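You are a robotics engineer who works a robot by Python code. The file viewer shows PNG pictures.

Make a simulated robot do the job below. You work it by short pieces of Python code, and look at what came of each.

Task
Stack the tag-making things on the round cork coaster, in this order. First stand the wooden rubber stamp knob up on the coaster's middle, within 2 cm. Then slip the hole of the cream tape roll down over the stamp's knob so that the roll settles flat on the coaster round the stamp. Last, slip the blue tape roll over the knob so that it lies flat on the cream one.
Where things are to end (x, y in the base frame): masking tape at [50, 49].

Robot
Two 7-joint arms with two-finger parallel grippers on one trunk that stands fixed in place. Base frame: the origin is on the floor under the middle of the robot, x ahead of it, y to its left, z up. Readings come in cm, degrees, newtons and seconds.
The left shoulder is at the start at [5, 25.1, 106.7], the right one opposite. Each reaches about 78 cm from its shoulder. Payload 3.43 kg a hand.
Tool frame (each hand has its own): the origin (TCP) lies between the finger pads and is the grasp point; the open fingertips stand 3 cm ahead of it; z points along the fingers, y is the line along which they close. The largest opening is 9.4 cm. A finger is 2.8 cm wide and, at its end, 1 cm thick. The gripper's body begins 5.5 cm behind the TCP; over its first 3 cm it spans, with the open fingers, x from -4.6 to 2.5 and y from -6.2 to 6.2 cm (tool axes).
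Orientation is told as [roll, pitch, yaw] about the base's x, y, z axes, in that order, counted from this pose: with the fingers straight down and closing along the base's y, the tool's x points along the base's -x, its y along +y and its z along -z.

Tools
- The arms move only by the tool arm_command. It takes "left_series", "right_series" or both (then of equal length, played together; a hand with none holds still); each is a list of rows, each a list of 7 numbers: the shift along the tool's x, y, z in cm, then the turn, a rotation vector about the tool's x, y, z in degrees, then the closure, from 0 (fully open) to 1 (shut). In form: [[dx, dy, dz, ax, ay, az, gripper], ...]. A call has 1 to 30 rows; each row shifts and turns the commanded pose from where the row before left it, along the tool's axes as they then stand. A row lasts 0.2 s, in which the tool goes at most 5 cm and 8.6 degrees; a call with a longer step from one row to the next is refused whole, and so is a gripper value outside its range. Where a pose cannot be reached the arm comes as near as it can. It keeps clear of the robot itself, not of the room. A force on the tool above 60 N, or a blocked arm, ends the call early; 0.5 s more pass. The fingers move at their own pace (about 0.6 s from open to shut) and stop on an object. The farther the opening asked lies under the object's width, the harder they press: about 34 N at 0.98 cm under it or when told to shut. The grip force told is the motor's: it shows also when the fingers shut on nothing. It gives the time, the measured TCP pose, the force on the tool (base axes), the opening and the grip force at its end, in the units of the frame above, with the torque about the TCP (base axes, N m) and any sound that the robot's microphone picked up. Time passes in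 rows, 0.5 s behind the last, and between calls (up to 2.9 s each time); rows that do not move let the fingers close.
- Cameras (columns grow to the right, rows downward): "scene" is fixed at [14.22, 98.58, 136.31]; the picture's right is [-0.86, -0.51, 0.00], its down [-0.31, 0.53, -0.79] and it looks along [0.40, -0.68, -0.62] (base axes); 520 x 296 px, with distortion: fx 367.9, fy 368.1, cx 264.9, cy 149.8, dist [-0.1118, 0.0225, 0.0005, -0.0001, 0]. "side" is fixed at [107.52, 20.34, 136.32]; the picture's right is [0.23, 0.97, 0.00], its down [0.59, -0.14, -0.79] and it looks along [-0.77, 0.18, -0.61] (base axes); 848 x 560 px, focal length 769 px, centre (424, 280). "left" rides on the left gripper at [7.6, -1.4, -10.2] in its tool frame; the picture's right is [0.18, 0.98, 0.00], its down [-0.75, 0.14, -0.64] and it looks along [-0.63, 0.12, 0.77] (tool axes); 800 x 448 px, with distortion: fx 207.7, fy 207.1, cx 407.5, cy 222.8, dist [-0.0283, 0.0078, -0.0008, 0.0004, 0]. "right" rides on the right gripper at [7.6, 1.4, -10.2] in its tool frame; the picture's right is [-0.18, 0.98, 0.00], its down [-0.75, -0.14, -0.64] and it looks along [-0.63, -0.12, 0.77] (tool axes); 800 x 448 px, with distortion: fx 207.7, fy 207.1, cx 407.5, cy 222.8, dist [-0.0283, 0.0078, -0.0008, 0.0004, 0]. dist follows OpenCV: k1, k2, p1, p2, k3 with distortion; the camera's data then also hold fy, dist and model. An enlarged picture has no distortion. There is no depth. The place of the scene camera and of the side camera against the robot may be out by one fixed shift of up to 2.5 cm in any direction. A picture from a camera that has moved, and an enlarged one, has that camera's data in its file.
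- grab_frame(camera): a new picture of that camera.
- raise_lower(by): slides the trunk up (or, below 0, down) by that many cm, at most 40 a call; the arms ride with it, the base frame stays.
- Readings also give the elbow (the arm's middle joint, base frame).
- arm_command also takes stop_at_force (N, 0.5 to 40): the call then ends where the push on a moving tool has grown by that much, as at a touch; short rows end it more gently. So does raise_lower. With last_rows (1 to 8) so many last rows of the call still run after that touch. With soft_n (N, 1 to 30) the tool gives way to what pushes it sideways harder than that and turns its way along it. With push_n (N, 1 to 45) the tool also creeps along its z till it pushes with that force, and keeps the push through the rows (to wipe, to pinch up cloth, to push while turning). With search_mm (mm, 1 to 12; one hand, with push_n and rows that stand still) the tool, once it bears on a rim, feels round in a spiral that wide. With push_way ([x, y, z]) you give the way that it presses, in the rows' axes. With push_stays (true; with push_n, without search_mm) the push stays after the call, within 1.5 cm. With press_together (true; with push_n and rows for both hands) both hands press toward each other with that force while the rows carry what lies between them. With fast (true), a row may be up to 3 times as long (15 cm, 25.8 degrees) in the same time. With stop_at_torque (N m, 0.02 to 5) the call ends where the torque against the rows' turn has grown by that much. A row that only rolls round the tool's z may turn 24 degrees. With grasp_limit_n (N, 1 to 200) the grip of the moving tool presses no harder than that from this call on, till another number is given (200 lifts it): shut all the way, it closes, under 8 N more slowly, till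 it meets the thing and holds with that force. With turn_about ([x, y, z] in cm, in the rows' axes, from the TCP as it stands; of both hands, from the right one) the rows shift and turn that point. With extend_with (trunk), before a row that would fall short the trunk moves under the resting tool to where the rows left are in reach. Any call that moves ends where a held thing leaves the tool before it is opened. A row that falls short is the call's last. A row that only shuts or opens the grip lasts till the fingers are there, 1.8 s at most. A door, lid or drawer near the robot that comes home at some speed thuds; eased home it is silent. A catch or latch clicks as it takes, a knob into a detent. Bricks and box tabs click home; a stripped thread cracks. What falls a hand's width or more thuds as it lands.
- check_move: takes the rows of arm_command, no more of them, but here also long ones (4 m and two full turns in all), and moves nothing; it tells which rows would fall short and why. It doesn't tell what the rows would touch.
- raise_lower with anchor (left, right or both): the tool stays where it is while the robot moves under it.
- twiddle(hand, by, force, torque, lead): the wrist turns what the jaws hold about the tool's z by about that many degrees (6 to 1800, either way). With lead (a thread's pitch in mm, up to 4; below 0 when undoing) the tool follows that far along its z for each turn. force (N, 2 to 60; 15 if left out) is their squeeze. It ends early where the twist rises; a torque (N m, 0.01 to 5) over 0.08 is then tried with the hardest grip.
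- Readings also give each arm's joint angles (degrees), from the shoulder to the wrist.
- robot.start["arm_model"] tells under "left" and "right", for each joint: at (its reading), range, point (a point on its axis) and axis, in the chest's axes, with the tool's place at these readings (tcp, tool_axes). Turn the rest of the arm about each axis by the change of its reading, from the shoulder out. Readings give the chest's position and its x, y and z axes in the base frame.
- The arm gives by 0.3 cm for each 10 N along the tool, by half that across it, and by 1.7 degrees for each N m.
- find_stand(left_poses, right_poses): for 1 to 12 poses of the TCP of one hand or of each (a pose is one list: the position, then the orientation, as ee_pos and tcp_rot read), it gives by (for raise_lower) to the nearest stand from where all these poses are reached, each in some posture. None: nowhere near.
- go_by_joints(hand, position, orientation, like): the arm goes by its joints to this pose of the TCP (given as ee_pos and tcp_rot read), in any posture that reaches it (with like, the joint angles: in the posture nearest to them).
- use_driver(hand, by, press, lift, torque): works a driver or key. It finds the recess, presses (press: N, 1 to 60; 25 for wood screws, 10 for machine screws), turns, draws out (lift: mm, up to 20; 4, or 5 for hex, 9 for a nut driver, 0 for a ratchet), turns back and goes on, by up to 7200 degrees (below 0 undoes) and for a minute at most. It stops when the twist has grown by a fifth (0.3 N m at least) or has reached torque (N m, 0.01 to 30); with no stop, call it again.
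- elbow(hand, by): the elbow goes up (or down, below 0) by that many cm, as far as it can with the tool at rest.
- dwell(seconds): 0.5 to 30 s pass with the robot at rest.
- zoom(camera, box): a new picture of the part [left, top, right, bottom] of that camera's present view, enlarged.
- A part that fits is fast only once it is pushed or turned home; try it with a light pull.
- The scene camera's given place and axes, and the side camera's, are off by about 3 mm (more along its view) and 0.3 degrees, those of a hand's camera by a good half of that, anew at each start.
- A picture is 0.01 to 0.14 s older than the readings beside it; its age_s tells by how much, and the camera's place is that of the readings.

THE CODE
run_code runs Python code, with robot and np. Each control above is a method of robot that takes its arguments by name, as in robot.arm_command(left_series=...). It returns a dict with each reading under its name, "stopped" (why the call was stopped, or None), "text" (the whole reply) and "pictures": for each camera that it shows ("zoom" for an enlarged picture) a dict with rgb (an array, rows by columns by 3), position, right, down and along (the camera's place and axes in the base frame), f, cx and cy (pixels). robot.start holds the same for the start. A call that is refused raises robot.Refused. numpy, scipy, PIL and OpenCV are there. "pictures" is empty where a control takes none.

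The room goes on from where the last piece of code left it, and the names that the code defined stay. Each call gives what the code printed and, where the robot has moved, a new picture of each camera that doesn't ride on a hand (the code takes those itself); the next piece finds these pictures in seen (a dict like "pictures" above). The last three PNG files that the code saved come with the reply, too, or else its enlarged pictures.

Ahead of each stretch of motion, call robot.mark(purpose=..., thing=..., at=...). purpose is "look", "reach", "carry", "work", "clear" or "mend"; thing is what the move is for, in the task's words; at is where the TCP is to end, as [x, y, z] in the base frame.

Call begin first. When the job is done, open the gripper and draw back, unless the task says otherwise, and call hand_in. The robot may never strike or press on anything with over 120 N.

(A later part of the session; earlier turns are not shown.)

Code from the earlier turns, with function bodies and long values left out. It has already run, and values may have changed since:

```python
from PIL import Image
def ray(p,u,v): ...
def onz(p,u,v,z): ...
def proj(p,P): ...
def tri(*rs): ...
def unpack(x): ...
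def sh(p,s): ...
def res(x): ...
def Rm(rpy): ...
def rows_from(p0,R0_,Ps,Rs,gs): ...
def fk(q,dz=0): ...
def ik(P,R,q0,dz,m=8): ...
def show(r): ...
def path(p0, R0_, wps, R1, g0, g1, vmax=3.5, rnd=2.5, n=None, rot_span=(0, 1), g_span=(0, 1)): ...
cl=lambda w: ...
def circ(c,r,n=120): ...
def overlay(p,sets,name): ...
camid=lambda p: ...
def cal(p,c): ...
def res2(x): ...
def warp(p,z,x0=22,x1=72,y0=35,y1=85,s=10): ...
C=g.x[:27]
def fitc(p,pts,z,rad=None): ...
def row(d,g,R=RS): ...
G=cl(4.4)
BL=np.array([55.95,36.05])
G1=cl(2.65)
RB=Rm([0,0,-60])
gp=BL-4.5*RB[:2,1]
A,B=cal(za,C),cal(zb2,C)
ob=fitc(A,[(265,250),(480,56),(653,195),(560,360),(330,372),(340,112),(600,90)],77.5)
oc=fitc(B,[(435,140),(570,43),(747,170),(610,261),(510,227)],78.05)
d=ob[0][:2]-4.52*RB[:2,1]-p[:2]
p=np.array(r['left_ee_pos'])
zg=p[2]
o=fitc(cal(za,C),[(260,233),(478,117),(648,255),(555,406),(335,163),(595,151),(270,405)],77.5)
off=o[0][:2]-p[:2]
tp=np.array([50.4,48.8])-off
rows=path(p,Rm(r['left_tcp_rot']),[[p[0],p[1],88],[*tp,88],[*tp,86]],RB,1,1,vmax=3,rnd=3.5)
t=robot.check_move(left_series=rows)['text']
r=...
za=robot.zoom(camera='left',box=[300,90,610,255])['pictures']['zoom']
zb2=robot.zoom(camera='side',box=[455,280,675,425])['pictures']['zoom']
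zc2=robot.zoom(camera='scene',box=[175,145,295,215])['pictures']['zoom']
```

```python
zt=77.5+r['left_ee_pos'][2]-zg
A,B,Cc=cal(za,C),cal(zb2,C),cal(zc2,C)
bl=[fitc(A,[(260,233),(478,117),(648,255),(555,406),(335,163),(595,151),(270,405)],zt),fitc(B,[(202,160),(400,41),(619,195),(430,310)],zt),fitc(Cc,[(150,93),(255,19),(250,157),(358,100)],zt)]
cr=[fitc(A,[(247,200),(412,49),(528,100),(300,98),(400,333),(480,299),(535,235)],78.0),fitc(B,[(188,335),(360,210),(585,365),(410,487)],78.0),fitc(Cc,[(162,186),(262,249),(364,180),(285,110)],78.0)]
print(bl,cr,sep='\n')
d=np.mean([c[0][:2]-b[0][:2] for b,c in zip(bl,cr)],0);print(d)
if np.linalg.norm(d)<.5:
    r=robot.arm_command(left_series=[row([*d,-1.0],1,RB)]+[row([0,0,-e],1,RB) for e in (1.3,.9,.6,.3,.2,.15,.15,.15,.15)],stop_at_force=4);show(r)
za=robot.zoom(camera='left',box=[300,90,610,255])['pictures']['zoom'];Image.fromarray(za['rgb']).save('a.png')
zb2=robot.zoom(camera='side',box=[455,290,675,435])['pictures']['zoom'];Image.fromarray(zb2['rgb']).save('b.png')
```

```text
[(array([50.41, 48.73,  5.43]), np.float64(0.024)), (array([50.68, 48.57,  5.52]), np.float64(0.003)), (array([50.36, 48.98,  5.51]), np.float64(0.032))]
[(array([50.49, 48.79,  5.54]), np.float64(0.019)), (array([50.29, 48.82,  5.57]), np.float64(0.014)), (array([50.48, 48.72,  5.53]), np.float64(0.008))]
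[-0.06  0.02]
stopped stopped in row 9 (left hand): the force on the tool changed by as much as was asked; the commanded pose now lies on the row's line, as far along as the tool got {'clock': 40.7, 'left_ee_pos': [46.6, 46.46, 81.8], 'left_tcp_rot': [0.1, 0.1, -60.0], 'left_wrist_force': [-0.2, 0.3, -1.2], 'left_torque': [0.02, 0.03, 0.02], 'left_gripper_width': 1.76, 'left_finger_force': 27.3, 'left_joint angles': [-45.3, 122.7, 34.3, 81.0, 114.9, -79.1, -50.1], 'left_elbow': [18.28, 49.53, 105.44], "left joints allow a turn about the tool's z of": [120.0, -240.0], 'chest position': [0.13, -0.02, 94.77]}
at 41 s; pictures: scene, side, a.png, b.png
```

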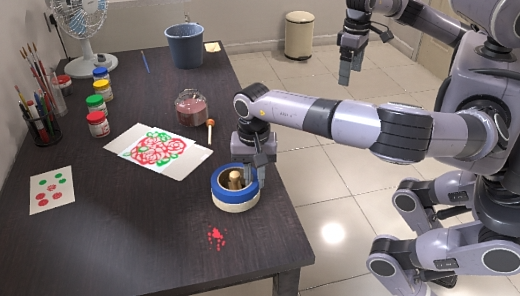

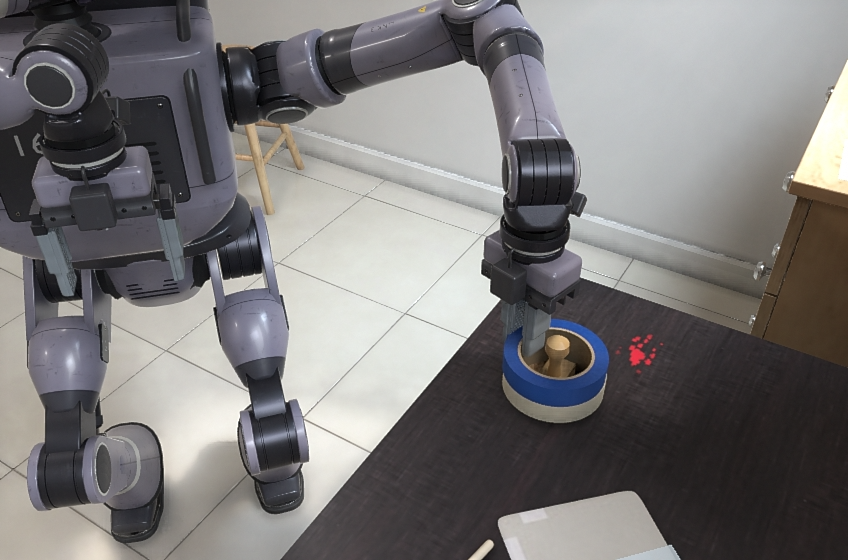

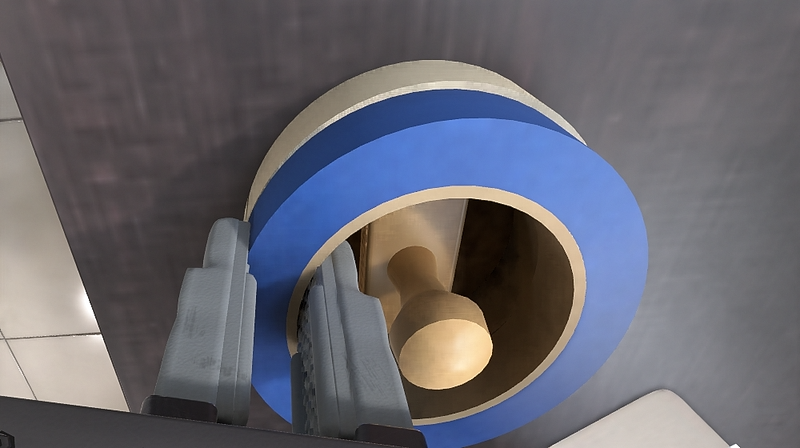

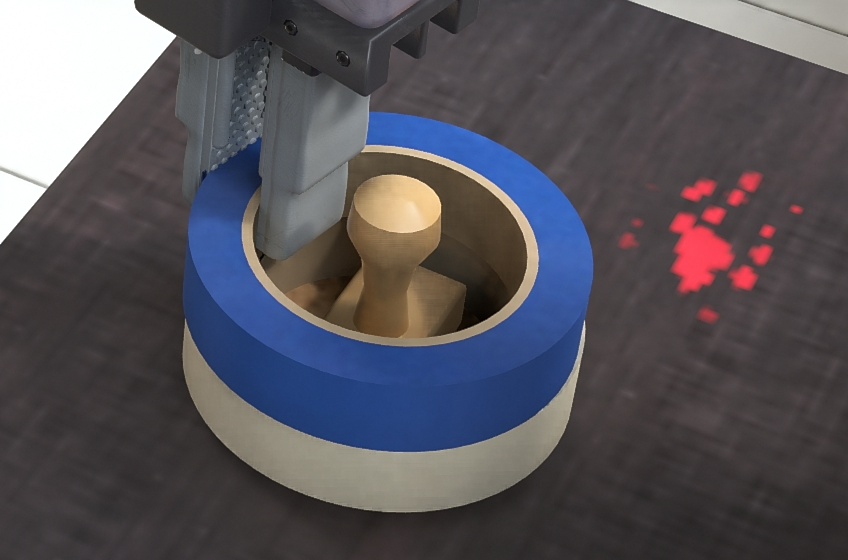

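```python
robot.mark(purpose='clear',thing='blue tape roll',at=[39,42,95])
G1=cl(2.65)
r=robot.arm_command(left_series=[row([0,0,-.12],1,RB),[0,0,0,0,0,0,G1]]);show(r)
if r['left_gripper_width']>2.35 and r['left_finger_force']<2:
    p=np.array(r['left_ee_pos'])
    rows=path(p,Rm(r['left_tcp_rot']),[[p[0],p[1],90],[39,42,95]],RB,G1,0,vmax=2.6,rnd=3,g_span=(.4,.85))
    t=robot.check_move(left_series=rows)['text'];print(t)
    if 'every row' in t:
        r=robot.arm_command(left_series=rows);show(r)
za=robot.zoom(camera='left',box=[380,90,600,215])['pictures']['zoom'];Image.fromarray(za['rgb']).save('a.png')
zb2=robot.zoom(camera='side',box=[455,290,675,435])['pictures']['zoom'];Image.fromarray(zb2['rgb']).save('b.png')
zc2=robot.zoom(camera='scene',box=[175,150,295,220])['pictures']['zoom'];Image.fromarray(zc2['rgb']).save('c.png')
```

```text
stopped None {'clock': 41.6, 'left_ee_pos': [46.56, 46.46, 81.71], 'left_tcp_rot': [0.2, -0.3, -60.1], 'left_wrist_force': [0.3, -0.6, 0.3], 'left_torque': [0.0, -0.03, -0.02], 'left_gripper_width': 2.64, 'left_finger_force': 0.1, 'left_joint angles': [-45.3, 122.4, 34.3, 81.1, 114.9, -78.8, -50.2], 'left_elbow': [18.26, 49.74, 105.29], "left joints allow a turn about the tool's z of": [120.0, -240.0], 'chest position': [0.13, -0.02, 94.77]}
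every row is in reach
stopped None {'clock': 44.2, 'left_ee_pos': [39.06, 42.26, 95.02], 'left_tcp_rot': [-0.3, -0.1, -60.0], 'left_wrist_force': [0.3, 1.2, -0.2], 'left_torque': [-0.03, 0.03, 0.02], 'left_gripper_width': 9.4, 'left_finger_force': 0.0, 'left_joint angles': [-20.9, 119.1, 35.8, 94.2, 118.5, -99.0, -39.3], 'left_elbow': [11.99, 50.5, 108.72], "left joints allow a turn about the tool's z of": [130.0, -230.0], 'chest position': [0.13, -0.02, 94.77]}
at 44 s; pictures: scene, side, a.png, b.png, c.png
```

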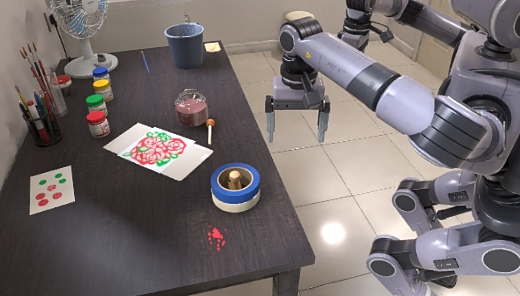

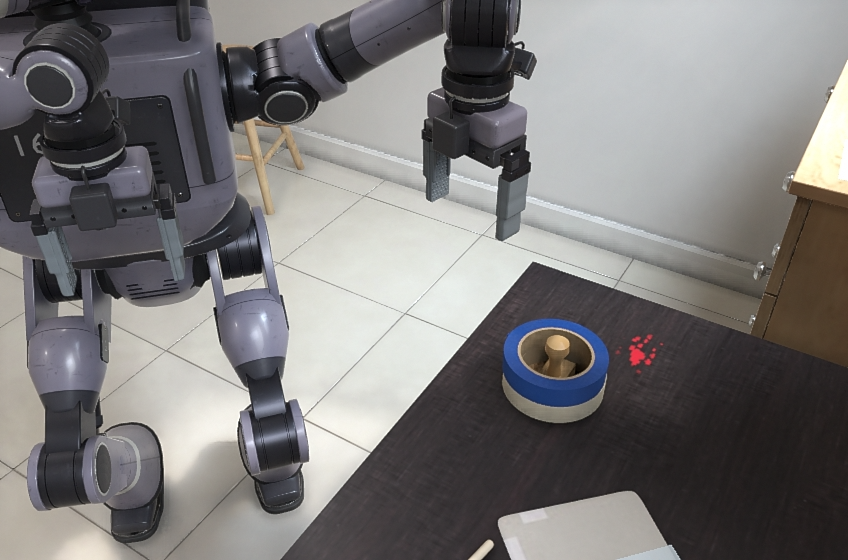

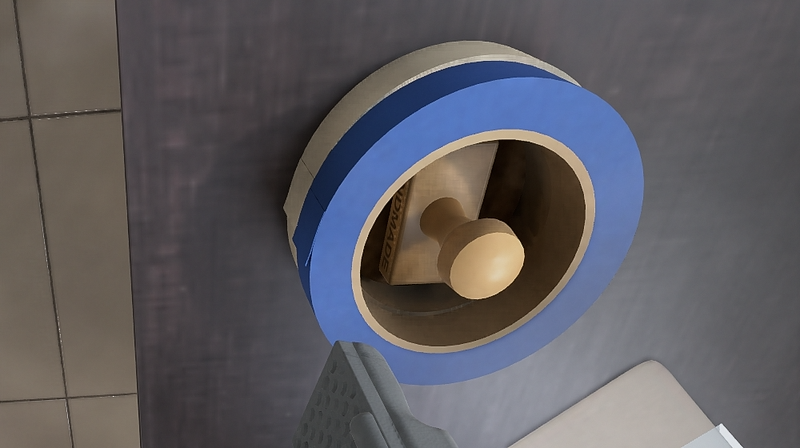

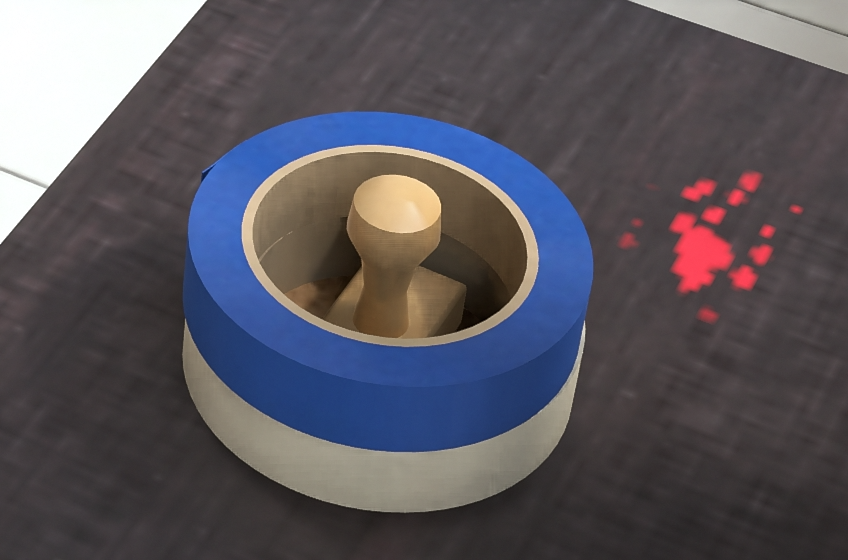

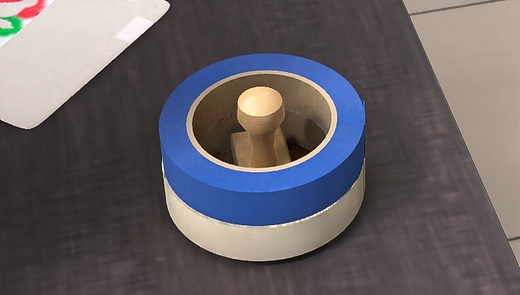

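```python
A,B,Cc=cal(za,C),cal(zb2,C),cal(zc2,C)
print('blue',fitc(A,[(310,275),(525,77),(645,180),(430,385),(560,338),(400,122)],80.45),fitc(B,[(189,230),(370,111),(593,265),(410,386)],80.45),fitc(Cc,[(159,120),(262,53),(365,118),(260,193)],80.45))
print('knob',tri(ray(A,487,266),ray(B,397,204),ray(Cc,260,102)))
```

```text
blue (array([50.56, 48.54,  5.62]), np.float64(0.031)) (array([50.35, 48.65,  5.56]), np.float64(0.015)) (array([50.53, 48.55,  5.58]), np.float64(0.013))
knob (array([50.45, 48.67, 81.88]), [0.04, 0.03, 0.05])
at 44 s; pictures: none, as the robot has not moved
```

Request:
hand_in()

```text
Handed in.
```

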